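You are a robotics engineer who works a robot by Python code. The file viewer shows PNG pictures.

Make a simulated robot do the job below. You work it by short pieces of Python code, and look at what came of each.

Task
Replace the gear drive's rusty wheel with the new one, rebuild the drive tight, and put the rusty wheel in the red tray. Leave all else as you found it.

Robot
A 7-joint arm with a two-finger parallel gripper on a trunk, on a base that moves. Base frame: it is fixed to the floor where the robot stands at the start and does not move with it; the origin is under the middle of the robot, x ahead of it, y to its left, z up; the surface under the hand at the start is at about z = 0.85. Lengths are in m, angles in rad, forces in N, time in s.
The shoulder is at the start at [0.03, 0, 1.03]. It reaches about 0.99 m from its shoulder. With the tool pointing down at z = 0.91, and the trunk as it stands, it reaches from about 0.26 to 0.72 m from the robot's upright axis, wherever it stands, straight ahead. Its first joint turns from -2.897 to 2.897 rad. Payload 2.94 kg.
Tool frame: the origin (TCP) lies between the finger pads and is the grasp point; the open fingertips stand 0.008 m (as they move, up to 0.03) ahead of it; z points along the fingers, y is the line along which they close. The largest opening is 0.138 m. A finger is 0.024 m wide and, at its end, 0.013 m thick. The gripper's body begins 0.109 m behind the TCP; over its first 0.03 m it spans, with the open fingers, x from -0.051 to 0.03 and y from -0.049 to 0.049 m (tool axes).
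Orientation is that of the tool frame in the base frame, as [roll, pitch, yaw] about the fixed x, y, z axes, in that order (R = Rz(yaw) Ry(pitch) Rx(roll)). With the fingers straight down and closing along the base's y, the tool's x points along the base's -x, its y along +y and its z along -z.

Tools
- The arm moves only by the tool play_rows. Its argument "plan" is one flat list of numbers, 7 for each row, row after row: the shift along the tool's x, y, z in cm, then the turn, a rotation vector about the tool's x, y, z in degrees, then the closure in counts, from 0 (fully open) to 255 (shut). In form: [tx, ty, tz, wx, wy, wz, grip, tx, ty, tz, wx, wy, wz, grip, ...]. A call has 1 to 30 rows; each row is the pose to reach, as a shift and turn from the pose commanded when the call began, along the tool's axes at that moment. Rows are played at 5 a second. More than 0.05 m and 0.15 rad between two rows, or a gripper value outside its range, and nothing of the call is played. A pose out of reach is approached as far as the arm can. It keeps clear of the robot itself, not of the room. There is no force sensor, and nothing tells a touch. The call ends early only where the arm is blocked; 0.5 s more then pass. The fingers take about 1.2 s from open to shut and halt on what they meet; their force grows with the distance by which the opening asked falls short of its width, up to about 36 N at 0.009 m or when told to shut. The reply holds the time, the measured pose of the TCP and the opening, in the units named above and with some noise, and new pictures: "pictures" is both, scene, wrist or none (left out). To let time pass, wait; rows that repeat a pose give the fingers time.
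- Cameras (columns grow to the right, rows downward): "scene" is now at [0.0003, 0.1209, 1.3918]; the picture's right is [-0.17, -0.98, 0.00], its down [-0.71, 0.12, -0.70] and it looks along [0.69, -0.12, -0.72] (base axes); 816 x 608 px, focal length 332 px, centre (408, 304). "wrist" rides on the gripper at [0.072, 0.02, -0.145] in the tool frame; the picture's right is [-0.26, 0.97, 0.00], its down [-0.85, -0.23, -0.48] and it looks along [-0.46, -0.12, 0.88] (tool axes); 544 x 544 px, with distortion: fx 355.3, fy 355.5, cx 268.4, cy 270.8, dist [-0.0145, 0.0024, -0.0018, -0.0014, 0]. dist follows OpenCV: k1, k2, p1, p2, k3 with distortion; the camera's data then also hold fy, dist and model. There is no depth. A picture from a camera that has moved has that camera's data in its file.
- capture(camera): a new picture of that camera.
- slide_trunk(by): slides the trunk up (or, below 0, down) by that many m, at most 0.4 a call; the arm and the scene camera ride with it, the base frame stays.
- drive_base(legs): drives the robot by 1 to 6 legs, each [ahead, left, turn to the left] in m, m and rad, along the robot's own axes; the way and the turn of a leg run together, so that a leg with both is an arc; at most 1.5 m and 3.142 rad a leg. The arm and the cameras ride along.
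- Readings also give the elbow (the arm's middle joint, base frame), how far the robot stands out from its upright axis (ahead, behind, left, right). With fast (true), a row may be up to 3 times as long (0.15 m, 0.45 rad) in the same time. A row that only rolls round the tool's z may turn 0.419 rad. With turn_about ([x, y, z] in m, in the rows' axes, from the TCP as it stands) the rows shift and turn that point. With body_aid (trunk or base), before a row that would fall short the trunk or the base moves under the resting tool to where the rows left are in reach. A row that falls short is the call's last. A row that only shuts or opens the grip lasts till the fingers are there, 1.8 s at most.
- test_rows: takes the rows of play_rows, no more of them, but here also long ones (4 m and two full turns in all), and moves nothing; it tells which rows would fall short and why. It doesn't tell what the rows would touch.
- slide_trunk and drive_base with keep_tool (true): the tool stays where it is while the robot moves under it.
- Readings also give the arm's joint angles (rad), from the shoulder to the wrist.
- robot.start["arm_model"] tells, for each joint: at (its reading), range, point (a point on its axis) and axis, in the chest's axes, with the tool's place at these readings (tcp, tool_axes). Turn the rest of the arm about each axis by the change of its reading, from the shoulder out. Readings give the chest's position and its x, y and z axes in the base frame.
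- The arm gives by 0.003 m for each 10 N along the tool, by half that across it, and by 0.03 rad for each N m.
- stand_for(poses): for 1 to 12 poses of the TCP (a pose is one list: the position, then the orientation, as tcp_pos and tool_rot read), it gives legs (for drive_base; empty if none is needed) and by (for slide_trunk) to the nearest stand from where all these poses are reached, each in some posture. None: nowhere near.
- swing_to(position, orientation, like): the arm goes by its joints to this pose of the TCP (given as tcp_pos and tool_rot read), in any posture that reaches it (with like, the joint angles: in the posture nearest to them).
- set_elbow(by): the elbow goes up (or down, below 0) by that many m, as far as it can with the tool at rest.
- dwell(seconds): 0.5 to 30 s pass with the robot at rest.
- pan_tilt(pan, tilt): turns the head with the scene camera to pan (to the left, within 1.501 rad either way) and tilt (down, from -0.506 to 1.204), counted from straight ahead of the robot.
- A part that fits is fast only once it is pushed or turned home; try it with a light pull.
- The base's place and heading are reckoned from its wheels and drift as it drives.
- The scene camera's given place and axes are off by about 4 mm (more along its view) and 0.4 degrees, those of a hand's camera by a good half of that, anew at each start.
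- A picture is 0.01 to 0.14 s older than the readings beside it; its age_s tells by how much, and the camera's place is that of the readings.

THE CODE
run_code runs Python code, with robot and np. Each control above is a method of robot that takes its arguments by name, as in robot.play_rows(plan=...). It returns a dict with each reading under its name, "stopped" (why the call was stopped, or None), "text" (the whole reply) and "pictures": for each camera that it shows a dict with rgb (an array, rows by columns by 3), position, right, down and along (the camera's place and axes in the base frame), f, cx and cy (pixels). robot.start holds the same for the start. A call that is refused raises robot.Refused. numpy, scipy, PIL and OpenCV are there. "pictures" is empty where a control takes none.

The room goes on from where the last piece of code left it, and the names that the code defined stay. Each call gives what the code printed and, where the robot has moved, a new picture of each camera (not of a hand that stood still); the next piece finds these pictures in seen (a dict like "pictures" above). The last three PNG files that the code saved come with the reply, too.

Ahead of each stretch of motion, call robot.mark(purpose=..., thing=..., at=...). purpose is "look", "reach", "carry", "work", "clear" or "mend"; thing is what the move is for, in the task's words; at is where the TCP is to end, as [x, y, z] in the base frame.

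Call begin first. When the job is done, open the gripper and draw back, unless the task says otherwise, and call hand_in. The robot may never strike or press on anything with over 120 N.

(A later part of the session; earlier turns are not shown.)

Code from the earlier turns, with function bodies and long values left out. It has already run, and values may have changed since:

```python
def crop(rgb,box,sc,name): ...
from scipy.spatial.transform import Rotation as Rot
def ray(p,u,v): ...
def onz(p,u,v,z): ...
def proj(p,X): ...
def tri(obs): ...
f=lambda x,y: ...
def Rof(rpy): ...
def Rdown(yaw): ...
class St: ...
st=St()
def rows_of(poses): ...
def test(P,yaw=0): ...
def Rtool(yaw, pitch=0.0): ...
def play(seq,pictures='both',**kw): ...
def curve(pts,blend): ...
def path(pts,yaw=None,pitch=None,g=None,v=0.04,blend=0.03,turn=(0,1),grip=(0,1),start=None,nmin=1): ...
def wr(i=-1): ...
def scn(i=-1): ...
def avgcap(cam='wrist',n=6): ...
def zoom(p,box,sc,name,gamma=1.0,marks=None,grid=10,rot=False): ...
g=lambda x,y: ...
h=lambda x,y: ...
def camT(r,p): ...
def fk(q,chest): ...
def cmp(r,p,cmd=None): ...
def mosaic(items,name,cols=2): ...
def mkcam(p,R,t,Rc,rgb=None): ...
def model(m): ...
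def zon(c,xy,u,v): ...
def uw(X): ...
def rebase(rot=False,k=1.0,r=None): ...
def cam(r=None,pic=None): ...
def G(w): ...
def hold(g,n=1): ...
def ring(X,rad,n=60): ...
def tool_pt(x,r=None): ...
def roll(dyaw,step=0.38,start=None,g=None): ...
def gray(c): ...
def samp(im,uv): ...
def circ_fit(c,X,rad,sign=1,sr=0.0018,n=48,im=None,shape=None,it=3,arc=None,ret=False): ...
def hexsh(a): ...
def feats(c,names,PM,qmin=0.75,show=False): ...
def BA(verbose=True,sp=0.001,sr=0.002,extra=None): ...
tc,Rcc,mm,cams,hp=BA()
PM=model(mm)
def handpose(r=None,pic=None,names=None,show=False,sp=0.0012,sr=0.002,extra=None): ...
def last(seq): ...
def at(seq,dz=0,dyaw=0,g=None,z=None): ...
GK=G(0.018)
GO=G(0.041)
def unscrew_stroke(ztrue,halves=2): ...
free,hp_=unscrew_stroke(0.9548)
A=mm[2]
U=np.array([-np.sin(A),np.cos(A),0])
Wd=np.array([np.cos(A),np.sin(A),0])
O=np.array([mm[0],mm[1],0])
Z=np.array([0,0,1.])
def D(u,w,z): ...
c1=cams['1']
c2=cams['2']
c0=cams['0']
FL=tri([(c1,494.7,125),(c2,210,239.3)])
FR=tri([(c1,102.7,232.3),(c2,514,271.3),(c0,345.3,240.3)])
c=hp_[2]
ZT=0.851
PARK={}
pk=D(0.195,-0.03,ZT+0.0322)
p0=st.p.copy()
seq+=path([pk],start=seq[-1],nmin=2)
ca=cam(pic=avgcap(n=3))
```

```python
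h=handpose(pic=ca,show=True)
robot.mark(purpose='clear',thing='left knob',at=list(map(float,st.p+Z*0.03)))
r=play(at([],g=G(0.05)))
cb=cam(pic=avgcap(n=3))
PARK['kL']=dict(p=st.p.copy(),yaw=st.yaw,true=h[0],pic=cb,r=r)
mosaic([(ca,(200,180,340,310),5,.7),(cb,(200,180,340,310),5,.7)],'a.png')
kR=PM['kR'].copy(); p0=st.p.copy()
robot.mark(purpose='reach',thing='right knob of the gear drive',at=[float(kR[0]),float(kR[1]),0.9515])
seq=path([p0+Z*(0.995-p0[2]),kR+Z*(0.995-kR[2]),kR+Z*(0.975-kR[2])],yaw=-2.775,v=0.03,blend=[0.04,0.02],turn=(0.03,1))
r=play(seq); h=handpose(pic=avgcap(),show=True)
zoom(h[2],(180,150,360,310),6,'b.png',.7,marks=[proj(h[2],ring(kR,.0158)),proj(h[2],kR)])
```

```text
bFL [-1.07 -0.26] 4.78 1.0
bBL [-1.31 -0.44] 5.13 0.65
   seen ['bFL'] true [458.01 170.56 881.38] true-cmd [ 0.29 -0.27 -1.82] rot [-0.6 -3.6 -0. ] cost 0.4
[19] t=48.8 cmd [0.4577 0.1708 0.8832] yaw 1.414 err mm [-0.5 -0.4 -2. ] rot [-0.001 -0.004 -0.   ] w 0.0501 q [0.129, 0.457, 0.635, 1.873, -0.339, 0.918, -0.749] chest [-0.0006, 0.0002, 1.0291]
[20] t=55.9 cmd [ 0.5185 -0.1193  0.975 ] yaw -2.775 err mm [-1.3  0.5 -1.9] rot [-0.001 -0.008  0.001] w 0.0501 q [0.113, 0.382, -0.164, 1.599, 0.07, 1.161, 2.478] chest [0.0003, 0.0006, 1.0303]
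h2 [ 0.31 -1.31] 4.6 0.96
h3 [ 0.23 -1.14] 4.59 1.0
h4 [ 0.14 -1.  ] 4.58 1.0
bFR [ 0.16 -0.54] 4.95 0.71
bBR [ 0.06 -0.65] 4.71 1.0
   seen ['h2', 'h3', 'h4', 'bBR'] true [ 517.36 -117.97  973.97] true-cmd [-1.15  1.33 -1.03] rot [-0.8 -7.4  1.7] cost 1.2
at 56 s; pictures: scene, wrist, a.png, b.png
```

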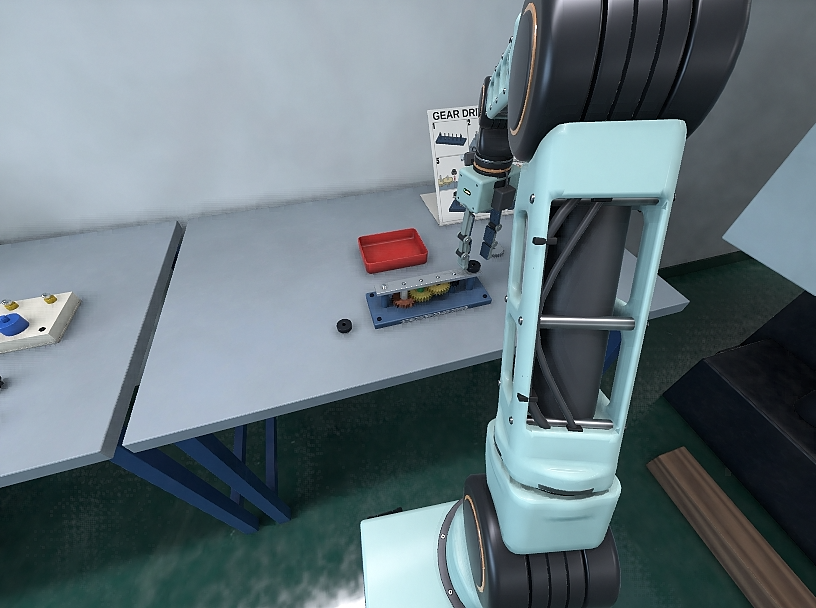

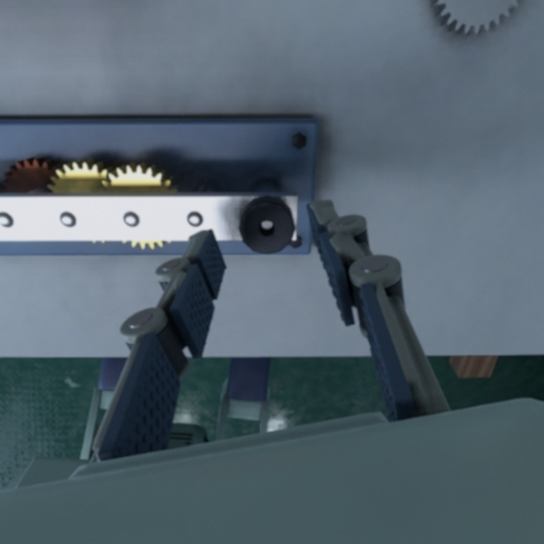

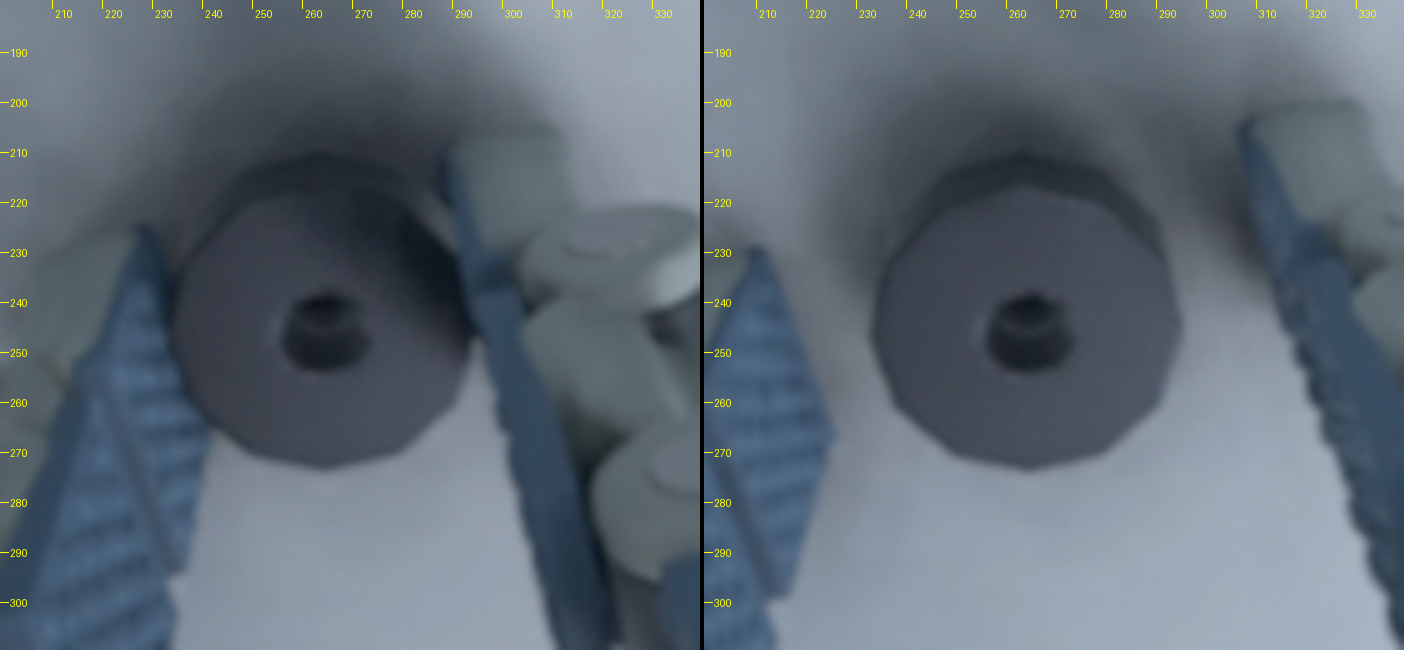

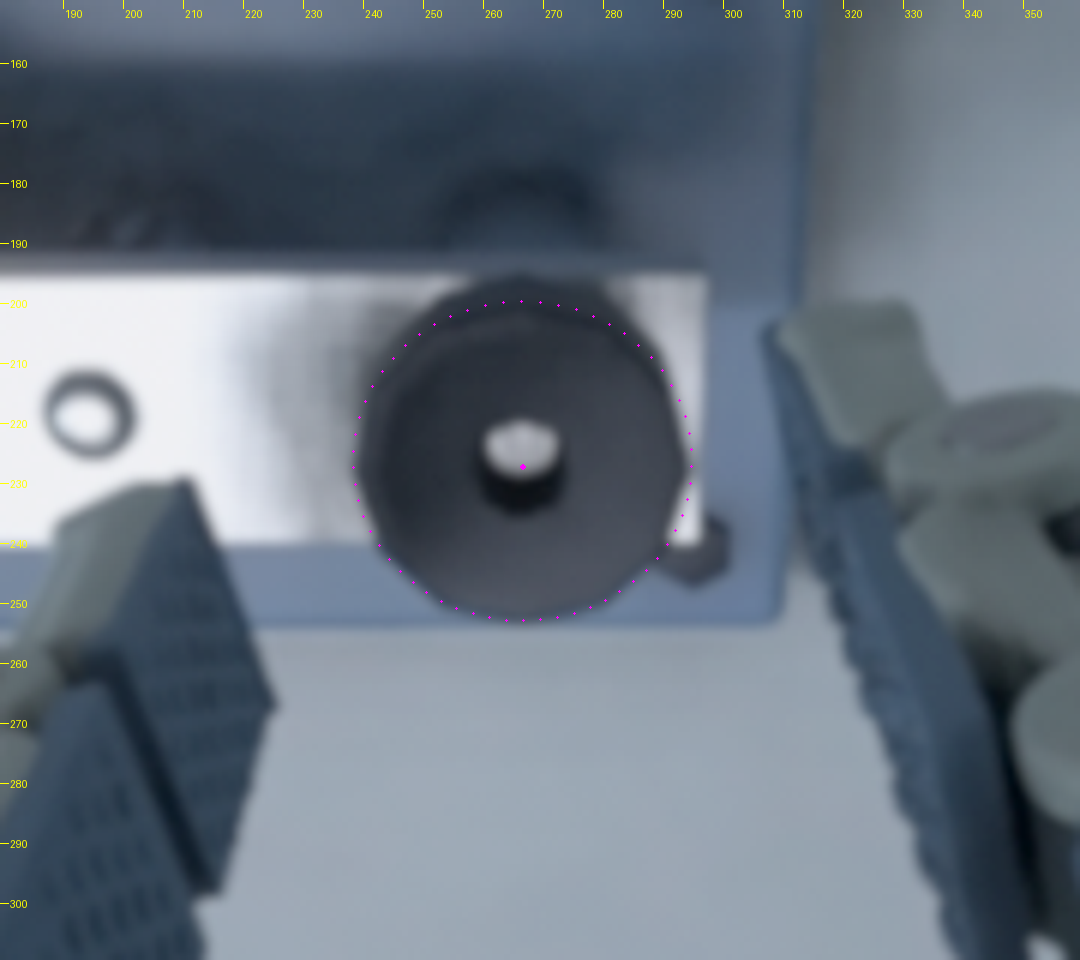

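```python
st.R=Rot.from_rotvec([0.0005,-0.0045,0])*st.R
def fix(h,k=0.7): st.p=st.p+k*(h[0]-st.p)
fix(h)
r=play(path([[kR[0],kR[1],0.9512]],v=0.015,g=G(0.044))); h=handpose(pic=avgcap(n=3))
print(r['text'].split('\n')[6])
robot.mark(purpose='work',thing='right knob of the gear drive (unscrew)',at=[float(kR[0]),float(kR[1]),0.958])
seq=at([],g=GK); seq+=at(seq,z=0.9528,dyaw=0.1); seq+=roll(2*np.pi-0.1,start=seq[-1],step=.38)
print(robot.test_rows(plan=rows_of([(p,Rtool(y,pt),g) for p,y,pt,g in seq]))['text'])
```

```text
[21] t=56.9 cmd [ 0.5185 -0.1193  0.9512] yaw -2.775 err mm [-1.4 -1.6 -1.1] rot [0.002 0.002 0.002] w 0.0439 q [0.115, 0.412, -0.166, 1.623, 0.075, 1.115, 2.471] chest [0.0003, 0.0006, 1.0303]
   seen ['h2', 'h3', 'h4', 'bBR'] true [ 518.05 -119.3   950.49] true-cmd [-0.46  0.   -0.71] rot [1.2 2.2 2.3] cost 2.5
joints allow a turn about the tool's z of: [1.222, -6.283]
would fall short: row 11, 12, 13, 14, 15 (row 11: joint 6, 7 at its end (1 is at the shoulder); short by 0.001 m and 1.536 rad; another posture of the arm reaches the last pose; with body_aid the robot looks for a place from which the rows are in reach)
at 57 s; pictures: scene, wrist
```

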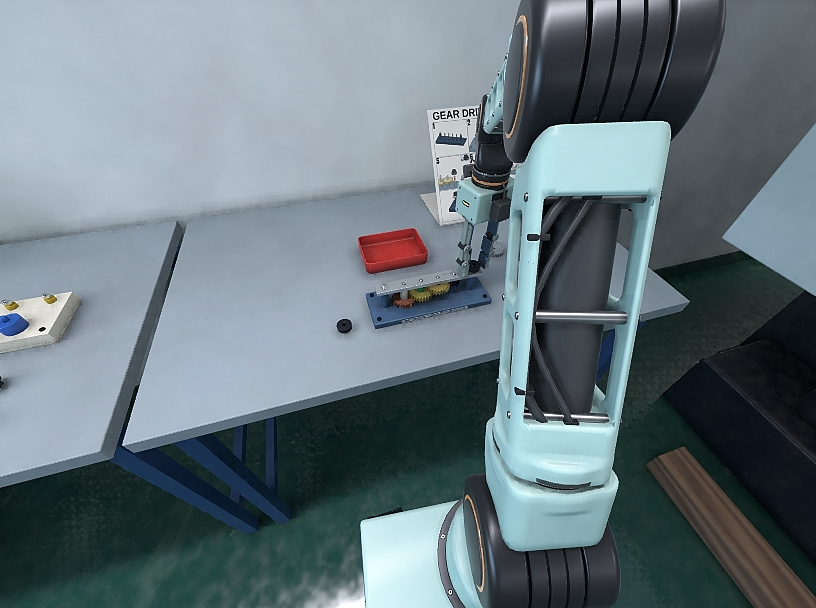

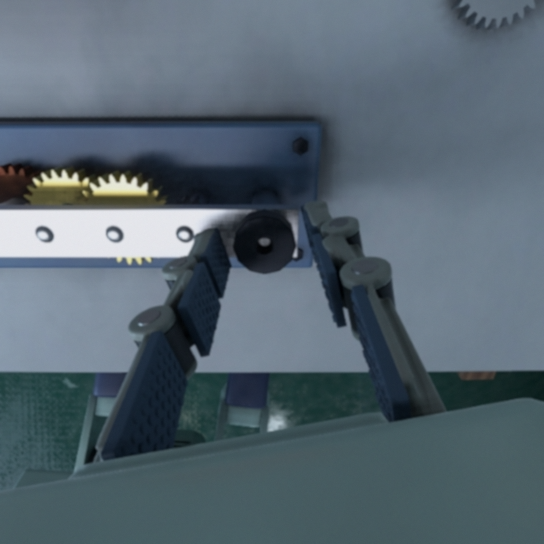

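```python
seq=at([],g=GK); seq+=at(seq,z=0.953,dyaw=0.1); seq+=roll(np.pi-0.1,start=seq[-1],step=.38)
r=play(seq); h=handpose(pic=avgcap(n=3)); print(r['text'].split('\n')[6])
r=play(roll(np.pi,step=.4)); h=handpose(pic=avgcap(n=3)); print(r['text'].split('\n')[6])
zoom(h[2],(200,180,340,310),5,'a.png',.7)
```

```text
[22] t=60.0 cmd [ 0.5185 -0.1193  0.953 ] yaw 0.367 err mm [ 2.1  0.3 -4.1] rot [-0.001 -0.002 -0.   ] w 0.0307 q [0.574, 0.436, 0.44, 1.625, -0.202, 1.122, -0.45] chest [0.0004, 0.0003, 1.0299]
   seen ['h2', 'h3', 'bFR'] true [ 519.1  -119.16  951.  ] true-cmd [ 0.59  0.15 -2.  ] rot [-1.5 -2.4  0.6] cost 2.6
joints allow a turn about the tool's z of: [4.363, -3.142]
[23] t=62.3 cmd [ 0.5185 -0.1193  0.953 ] yaw 3.508 err mm [-0.7 -1.4 -1.9] rot [-0.004  0.004  0.003] w 0.0307 q [1.114, 1.031, 1.574, 1.621, -1.037, 1.55, -3.009] chest [0.0001, 0.0005, 1.0294]
   seen ['h2', 'h3', 'h4', 'bBR'] true [ 518.2  -119.33  951.72] true-cmd [-0.31 -0.02 -1.28] rot [-5.3  3.8  3.4] cost 1.7
joints allow a turn about the tool's z of: [6.283, 0.0]
at 62 s; pictures: scene, wrist, a.png
```

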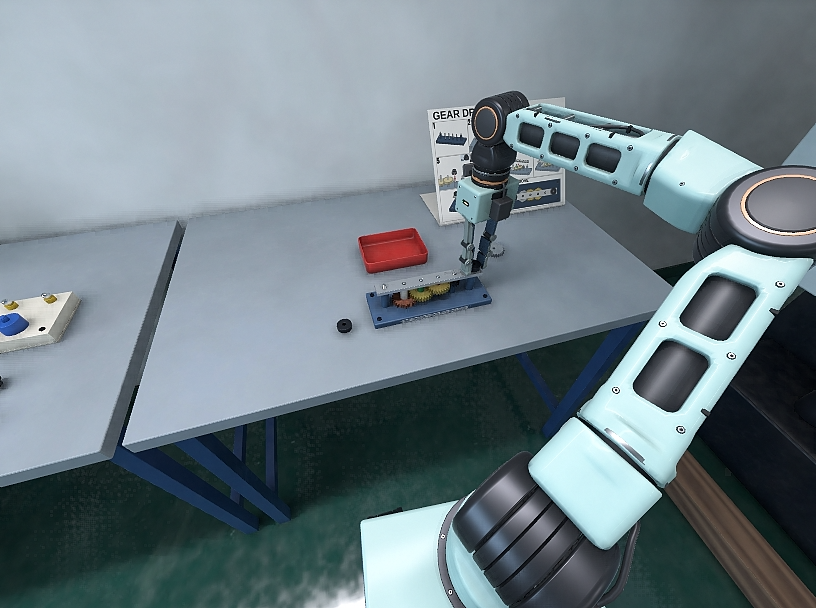

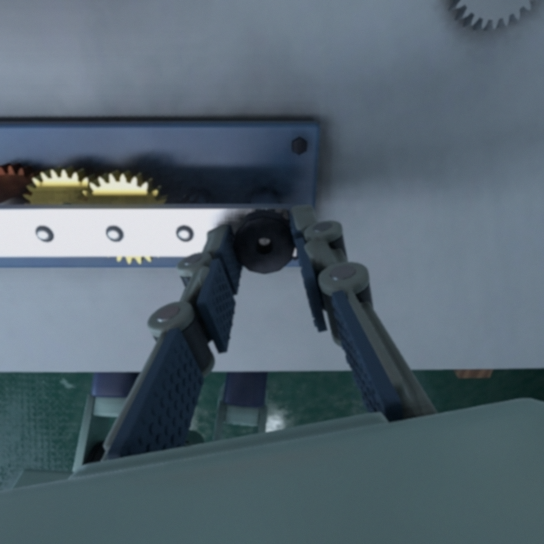

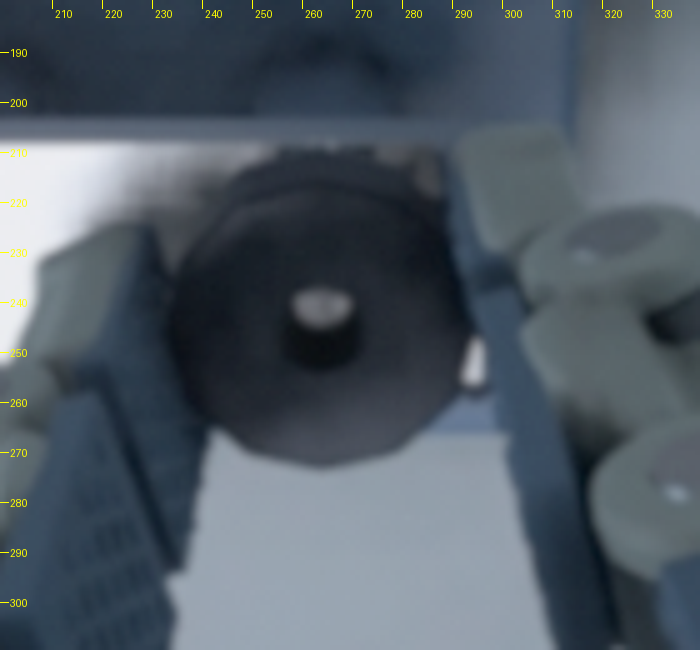

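```python
def unscrew_stroke(ztrue,y0,total=2*np.pi,parts=1,pull=0.0035):
    seq=at([],z=ztrue+0.0004); seq+=at(seq,g=GO); seq+=roll(y0-st.yaw,step=0.40,start=seq[-1]); seq+=at(seq); seq+=at(seq,g=GK)
    play(seq,pictures='none')
    seq=at([],z=ztrue+pull,dyaw=0.1); seq+=roll(total/parts-0.1,start=seq[-1],step=.4)
    for k in range(parts):
        r=play(seq); h=handpose(pic=avgcap(n=3))
        if r['stopped'] or h[0][2]>st.p[2]-0.0012: return True,h
        seq=roll(total/parts,step=.4)
    return False,h
Y0=-2.775-np.radians(30)
free,h=unscrew_stroke(0.9520,Y0); print(free)
if not free: free,h=unscrew_stroke(0.9533,Y0); print(free)
zoom(h[2],(200,180,340,310),5,'a.png',.7)
```

```text
[24] t=67.9 cmd [ 0.5185 -0.1193  0.9524] yaw -3.299 err mm [-1.4  0.1  0.2] rot [ 0.003 -0.003  0.001] w 0.0307 q [0.148, 0.408, -0.126, 1.621, 0.061, 1.117, 3.007] chest [-0.0, 0.0004, 1.03]
[25] t=71.7 cmd [ 0.5185 -0.1193  0.9555] yaw 2.985 err mm [-0.   0.1 -2.8] rot [ 0.002 -0.002  0.001] w 0.0307 q [0.995, 0.648, 1.1, 1.62, -0.597, 1.253, -2.768] chest [0.0002, 0.0002, 1.0299]
   seen ['bBR'] true [ 517.95 -119.36  952.75] true-cmd [-0.56 -0.06 -2.75] rot [ 2.2 -2.3  1. ] cost 0.1
False
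[26] t=76.7 cmd [ 0.5185 -0.1193  0.9537] yaw -3.299 err mm [ 0.5  0.  -1.3] rot [ 0.003  0.001 -0.001] w 0.0307 q [0.131, 0.408, -0.147, 1.618, 0.068, 1.121, 3.005] chest [-0.0, 0.0004, 1.0294]
[27] t=80.5 cmd [ 0.5185 -0.1193  0.9568] yaw 2.985 err mm [-0.5 -0.9 -3.1] rot [ 0.002 -0.002  0.005] w 0.0307 q [0.995, 0.642, 1.096, 1.618, -0.593, 1.253, -2.775] chest [0.0003, 0.0011, 1.0293]
   seen ['h3', 'bBR'] true [ 518.66 -119.43  954.68] true-cmd [ 0.15 -0.12 -2.12] rot [ 2.3 -2.3  4.3] cost 0.8
False
at 81 s; pictures: scene, wrist, a.png
```

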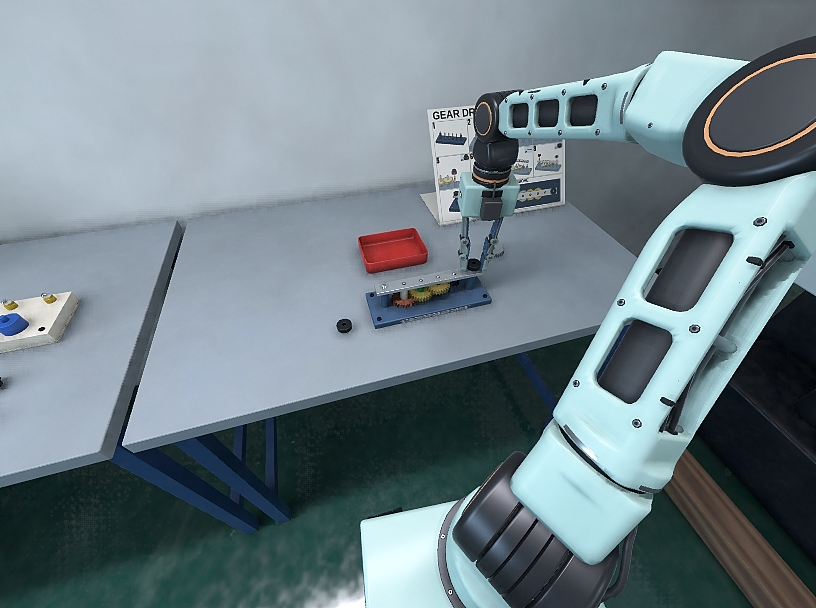

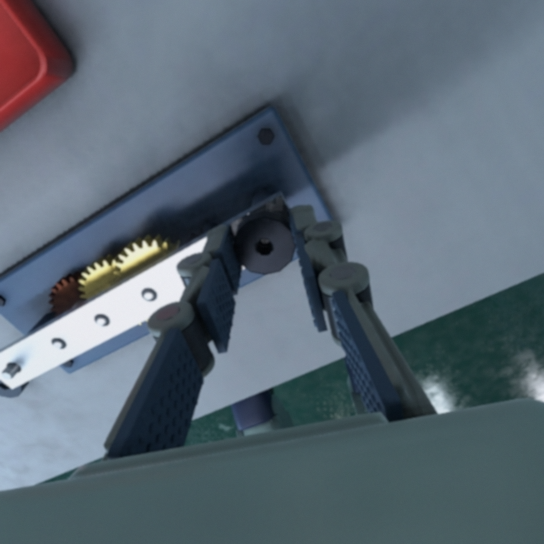

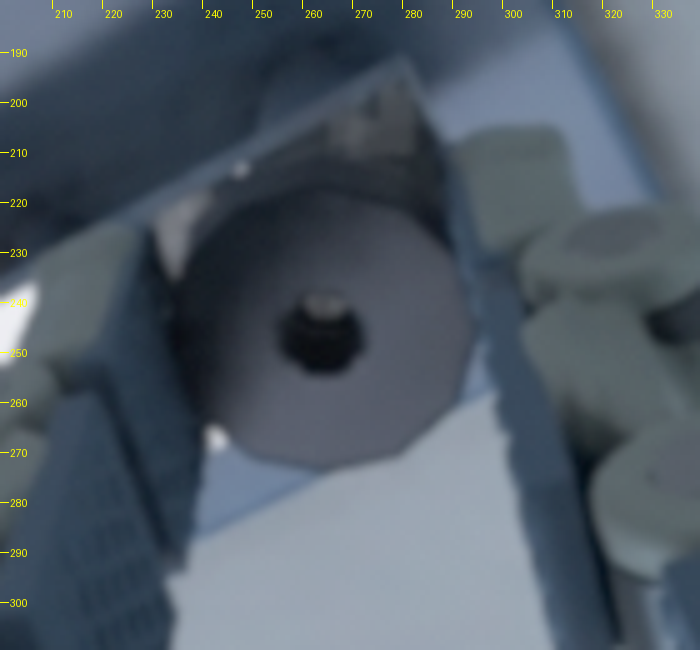

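```python
free,h=unscrew_stroke(0.9546,Y0,pull=0.0045); print(free)
zoom(h[2],(200,180,340,310),5,'a.png',.7)
```

```text
[28] t=85.5 cmd [ 0.5185 -0.1193  0.955 ] yaw -3.299 err mm [ 1.  -1.3  0.7] rot [-0.002 -0.004 -0.007] w 0.0307 q [0.11, 0.405, -0.169, 1.618, 0.072, 1.121, 3.007] chest [-0.0002, 0.001, 1.0296]
[29] t=90.1 cmd [ 0.5185 -0.1193  0.9591] yaw 2.985 err mm [-2.4 -0.2 -1.3] rot [ 0.002 -0.002  0.001] w 0.0307 q [0.977, 0.621, 1.066, 1.613, -0.567, 1.25, -2.791] chest [0.0, 0.0009, 1.0295]
   seen ['bBR'] true [ 518.25 -119.72  957.6 ] true-cmd [-0.26 -0.41 -1.5 ] rot [ 2.2 -2.8  1.1] cost 1.4
False
at 90 s; pictures: scene, wrist, a.png
```

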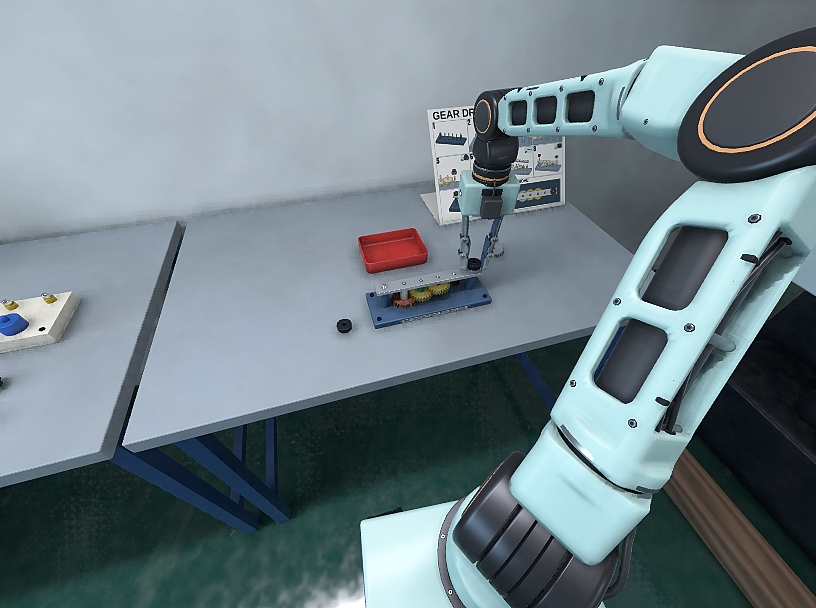

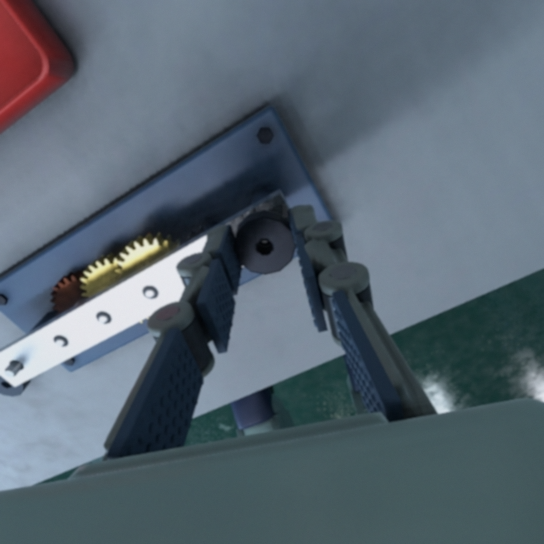

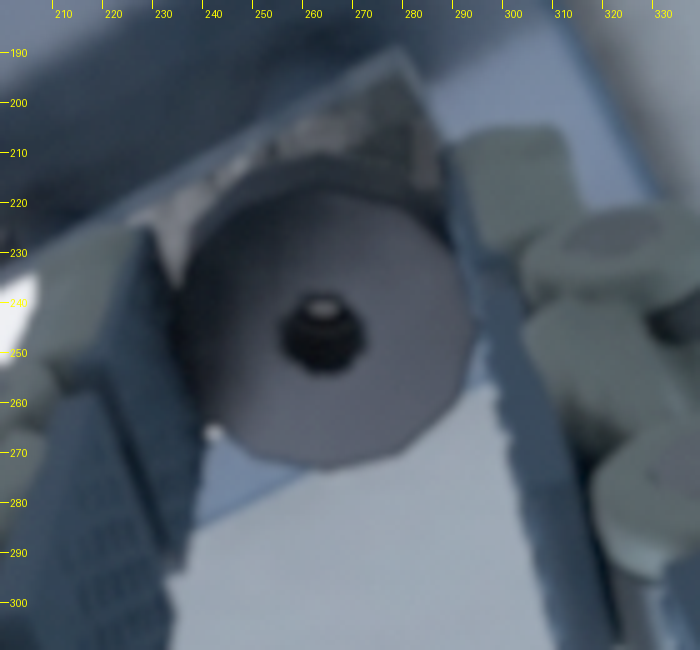

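```python
pk=D(-0.195,-0.03,0.8832)
robot.mark(purpose='carry',thing='right knob, to the table',at=list(map(float,pk)))
z0=st.r['tcp_pos'][2]
r=play(path([st.p+Z*0.004],nmin=1)); h=handpose(pic=avgcap(n=3))
ca=h[2]
if r['tcp_pos'][2]>z0+0.0022:
    p0=st.p.copy()
    seq=path([p0+Z*0.021,pk+Z*(0.984-pk[2]),pk+Z*0.006],yaw=st.yaw-np.radians(120),v=0.025,blend=0.03,turn=(0.1,1))
    seq+=path([pk-Z*0.0005],start=seq[-1],nmin=2)
    r=play(seq); h=handpose(pic=avgcap(n=3),show=True)
mosaic([(ca,(200,180,340,310),5,.7),(h[2],(200,180,340,310),5,.7)],'a.png')
```

```text
[30] t=91.2 cmd [ 0.5185 -0.1193  0.9631] yaw 2.985 err mm [-0.7 -0.5 -0.4] rot [ 0.001 -0.     0.001] w 0.0307 q [0.976, 0.616, 1.07, 1.6, -0.562, 1.265, -2.794] chest [-0.0001, 0.0009, 1.0295]
   seen ['h3', 'bBR'] true [ 518.1  -119.76  963.69] true-cmd [-0.41 -0.45  0.59] rot [0.4 0.1 0.1] cost 0.6
[31] t=95.9 cmd [ 0.4987 -0.217   0.8827] yaw 0.890 err mm [-1.3 -0.8 -1.1] rot [-0.    -0.     0.003] w 0.0307 q [0.846, 0.585, 0.564, 1.653, -0.356, 1.007, -1.058] chest [0.0004, -0.0006, 1.0304]
bFR [-1.27 -1.05] 4.82 0.58
bBR [-2.1  -1.64] 5.12 0.58
   seen [] true [ 497.4 -217.8  881.6] true-cmd [-1.26 -0.78 -1.1 ] rot [-0.4 -0.5  3.4] cost 0.0
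at 96 s; pictures: scene, wrist, a.png
```

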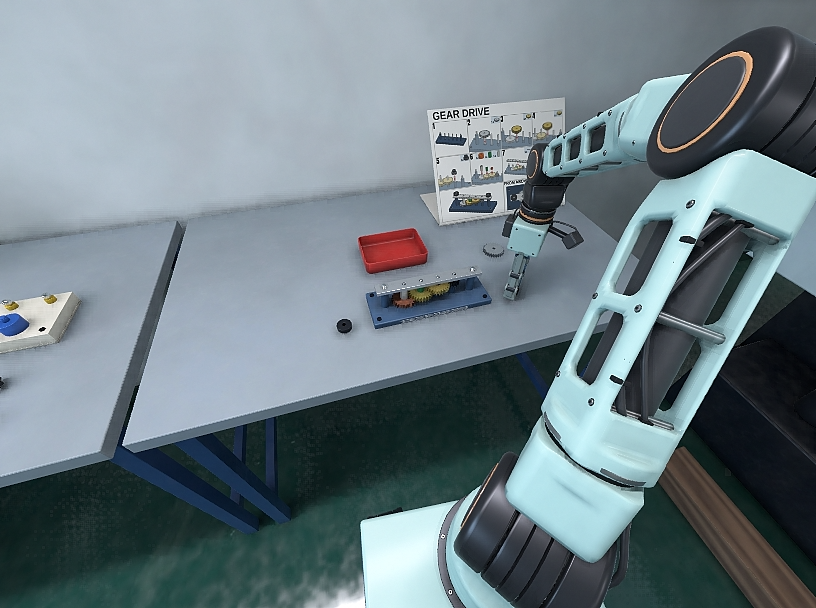

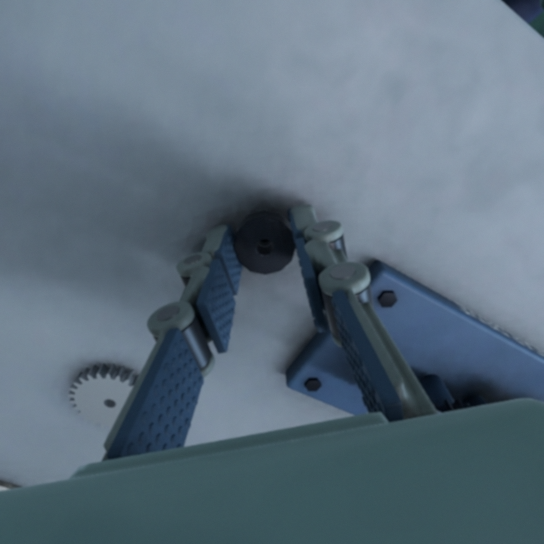

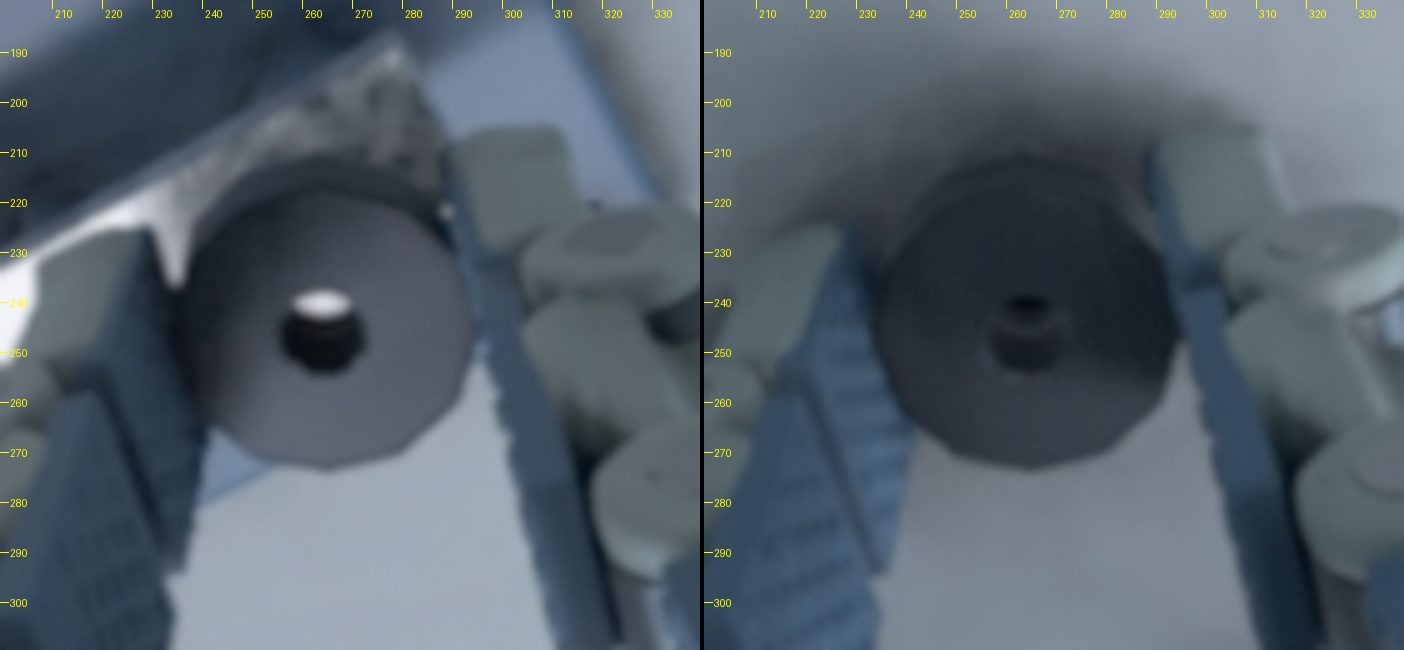

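```python
robot.mark(purpose='clear',thing='right knob',at=list(map(float,st.p+Z*0.03)))
r=play(at([],g=G(0.046))); cb=cam(pic=avgcap(n=3))
PARK['kR']=dict(p=st.p.copy(),yaw=st.yaw,pic=cb,r=r)
mosaic([(h[2],(200,180,340,310),5,.7),(cb,(200,180,340,310),5,.7)],'a.png')
YW=A+np.pi/2
tg=D(0,0,0.942); p0=st.p.copy()
robot.mark(purpose='reach',thing='bridge of the gear drive',at=list(map(float,tg)))
r=play(path([p0+Z*(0.99-p0[2]),tg+Z*0.048,tg+Z*0.022],yaw=YW,v=0.035,blend=[0.04,0.025],turn=(0.15,0.95)))
h=handpose(pic=avgcap(),show=True)
zoom(h[2],(120,0,420,460),2.6,'b.png',.8,grid=20)
```

```text
[32] t=96.7 cmd [ 0.4987 -0.217   0.8827] yaw 0.890 err mm [-1.3 -0.7 -1.3] rot [-0.    -0.     0.003] w 0.0459 q [0.846, 0.585, 0.564, 1.653, -0.356, 1.007, -1.058] chest [0.0004, -0.0006, 1.0304]
[33] t=99.4 cmd [ 0.508  -0.0199  0.964 ] yaw 1.676 err mm [0.1 0.4 1. ] rot [ 0.004  0.001 -0.002] w 0.0459 q [0.691, 0.445, 0.843, 1.695, -0.353, 1.162, -1.429] chest [0.0003, -0.0005, 1.0299]
h1 [-0.08  1.81] 4.56 0.9
h2 [-0.12  1.57] 4.59 1.0
h3 [-0.11  1.3 ] 4.6 1.0
h4 [-0.11  1.1 ] 4.61 1.0
bFL [0.3  1.67] 5.54 0.48
bBL [0.07 1.35] 4.96 0.62
   seen ['h1', 'h2', 'h3', 'h4'] true [508.28 -20.48 963.86] true-cmd [ 0.26 -0.53 -0.14] rot [ 3.5  0.9 -1.7] cost 0.9
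at 99 s; pictures: scene, wrist, a.png, b.png
```

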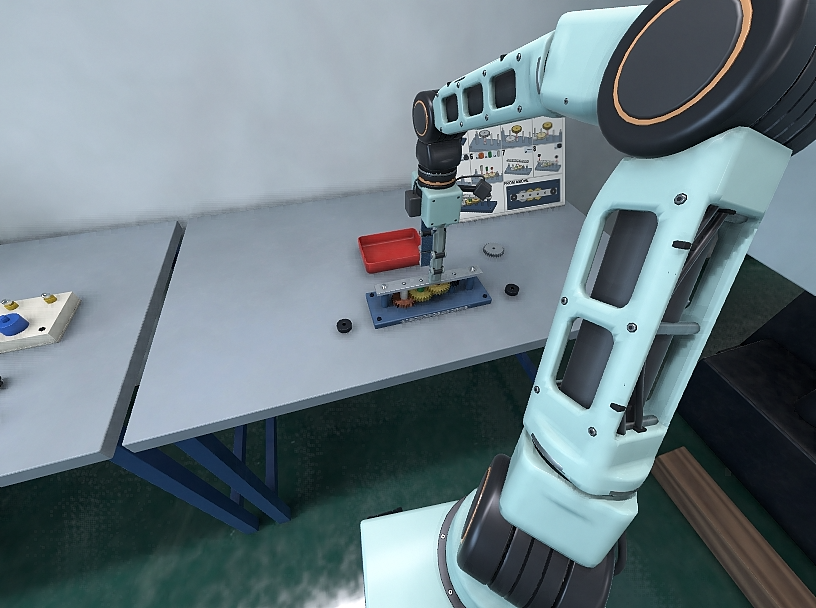

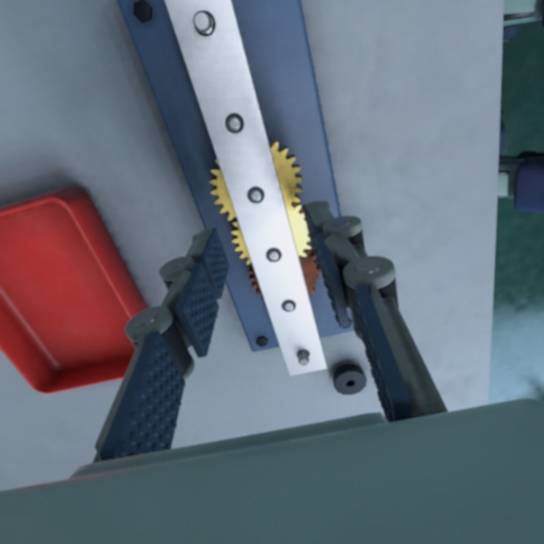

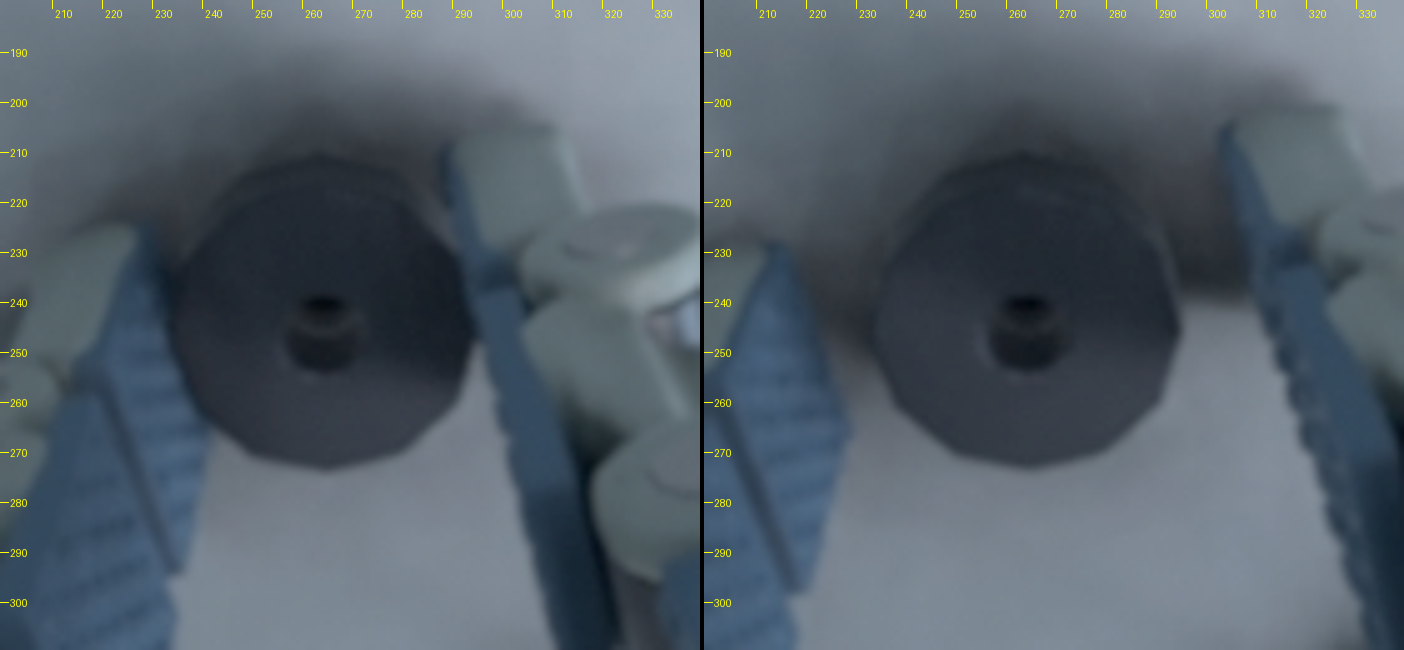

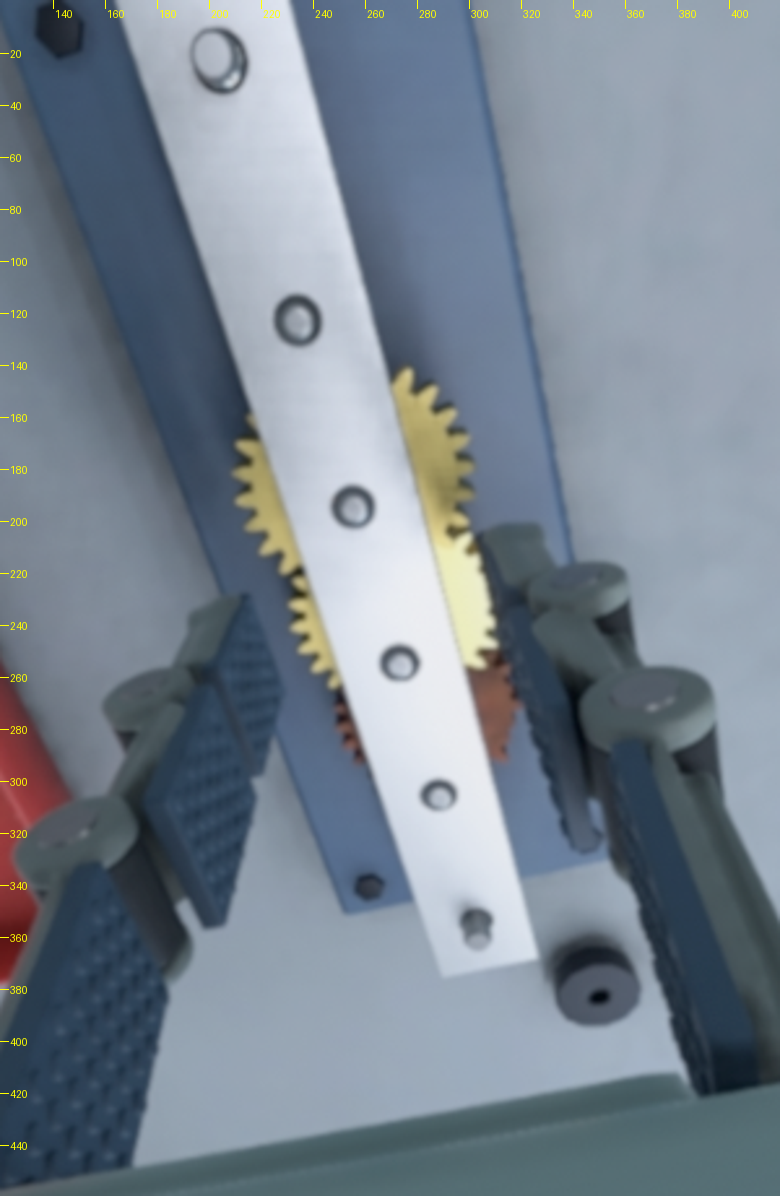

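```python
REF={'bridge_hover':(st.r,h)}
fix(h)
seq=path([tg],v=0.015,g=G(0.040)); seq+=at(seq); seq+=at(seq,g=G(0.016))
r=play(seq); h=handpose(pic=avgcap(),show=True); REF['bridge_grip']=(r,h,st.p.copy())
zoom(h[2],(120,0,420,460),2.6,'b.png',.8,grid=20)
```

```text
[34] t=100.9 cmd [ 0.508  -0.0199  0.942 ] yaw 1.676 err mm [ 1.1 -1.6 -0.3] rot [ 0.004  0.001 -0.002] w 0.0277 q [0.679, 0.469, 0.824, 1.73, -0.375, 1.11, -1.412] chest [0.0006, 0.0008, 1.0296]
h1 [ 0.86 -0.09] 4.54 0.92
h2 [ 0.78 -0.11] 4.58 1.0
h3 [ 0.79 -0.2 ] 4.6 1.0
h4 [ 0.76 -0.21] 4.65 1.0
bFL [-1.2   0.41] 5.02 0.31
bBL [1.02 0.03] 5.2 0.6
   seen ['h1', 'h2', 'h3', 'h4'] true [508.32 -21.27 941.54] true-cmd [ 0.3  -1.32 -0.46] rot [ 3.7  1.  -1.7] cost 0.5
at 101 s; pictures: scene, wrist, b.png
```

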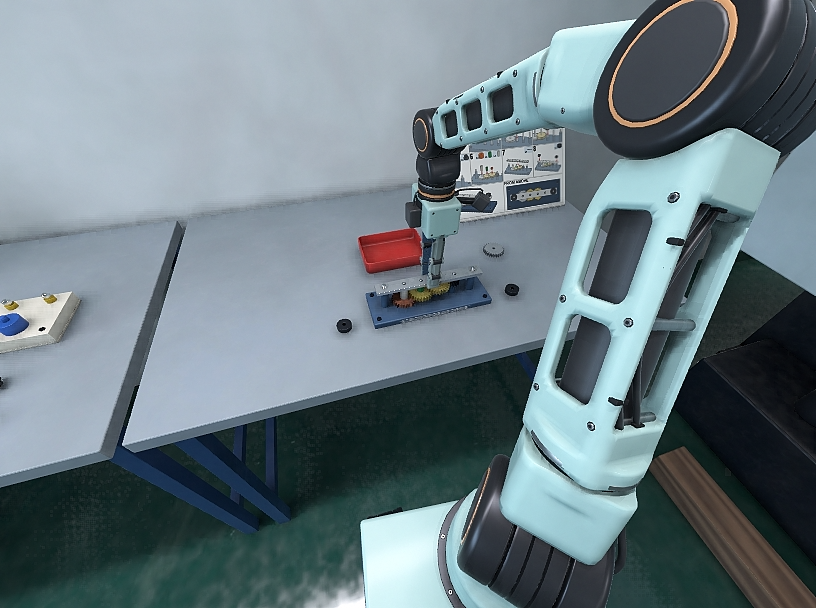

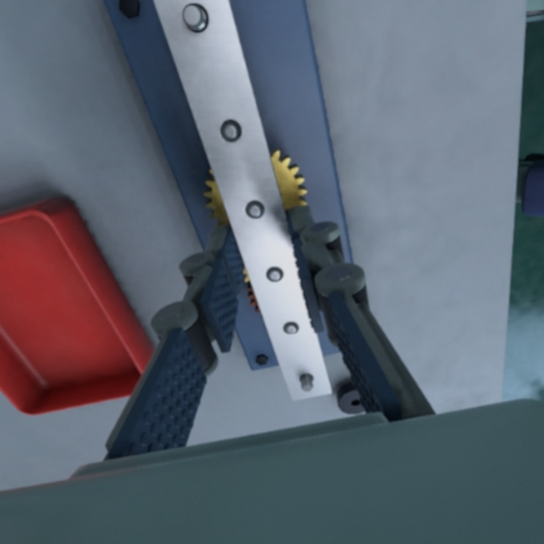

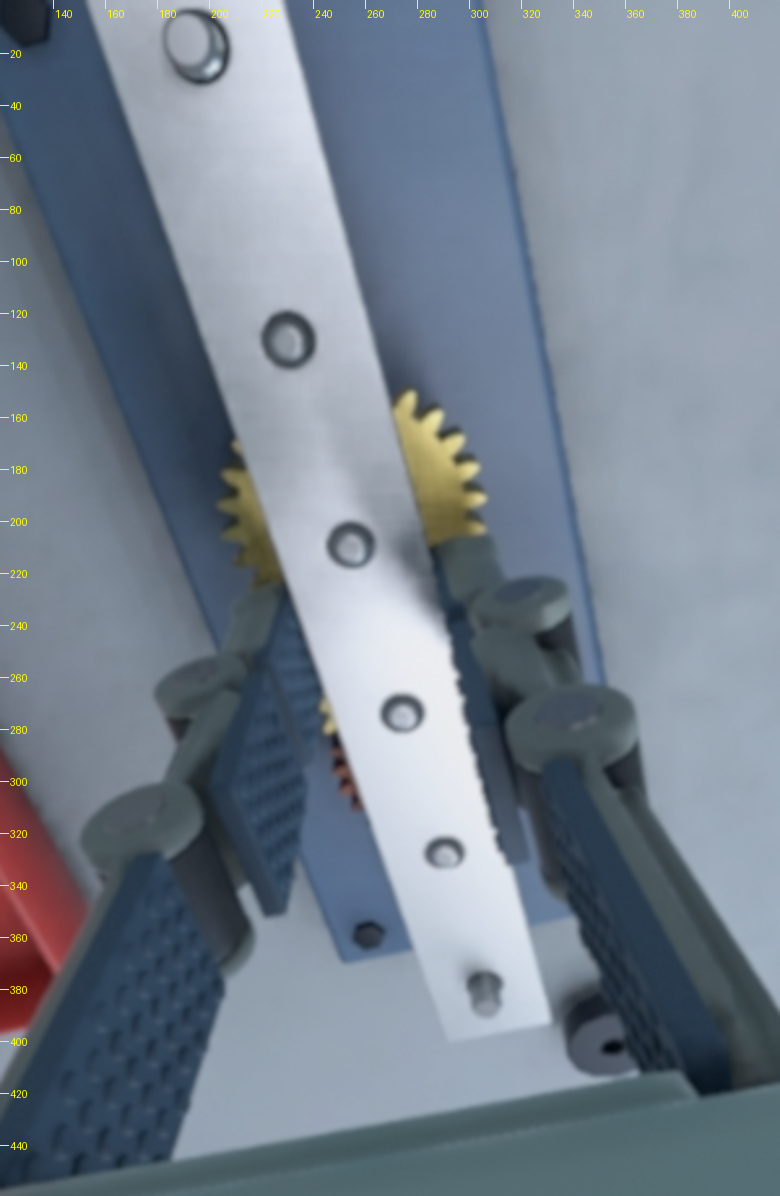

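```python
pk=D(0,-0.118,0.9415-(0.9108-ZT))
robot.mark(purpose='carry',thing='bridge, to the table',at=list(map(float,pk)))
r=play(path([st.p+Z*0.024],v=0.006)); c=cam(pic=avgcap()); REF['bridge_up']=(r,c,st.p.copy())
zoom(c,(120,0,420,460),2.6,'b.png',.8,grid=20)
crop(r['pictures']['scene']['rgb'],(360,230,510,340),7,'a.png')
```

```text
[35] t=102.4 cmd [ 0.508  -0.0199  0.966 ] yaw 1.676 err mm [ 1.4 -1.4 -0.3] rot [ 0.004  0.001 -0.002] w 0.0277 q [0.689, 0.44, 0.838, 1.691, -0.347, 1.168, -1.433] chest [0.0006, 0.0008, 1.0296]
at 102 s; pictures: scene, wrist, b.png, a.png
```

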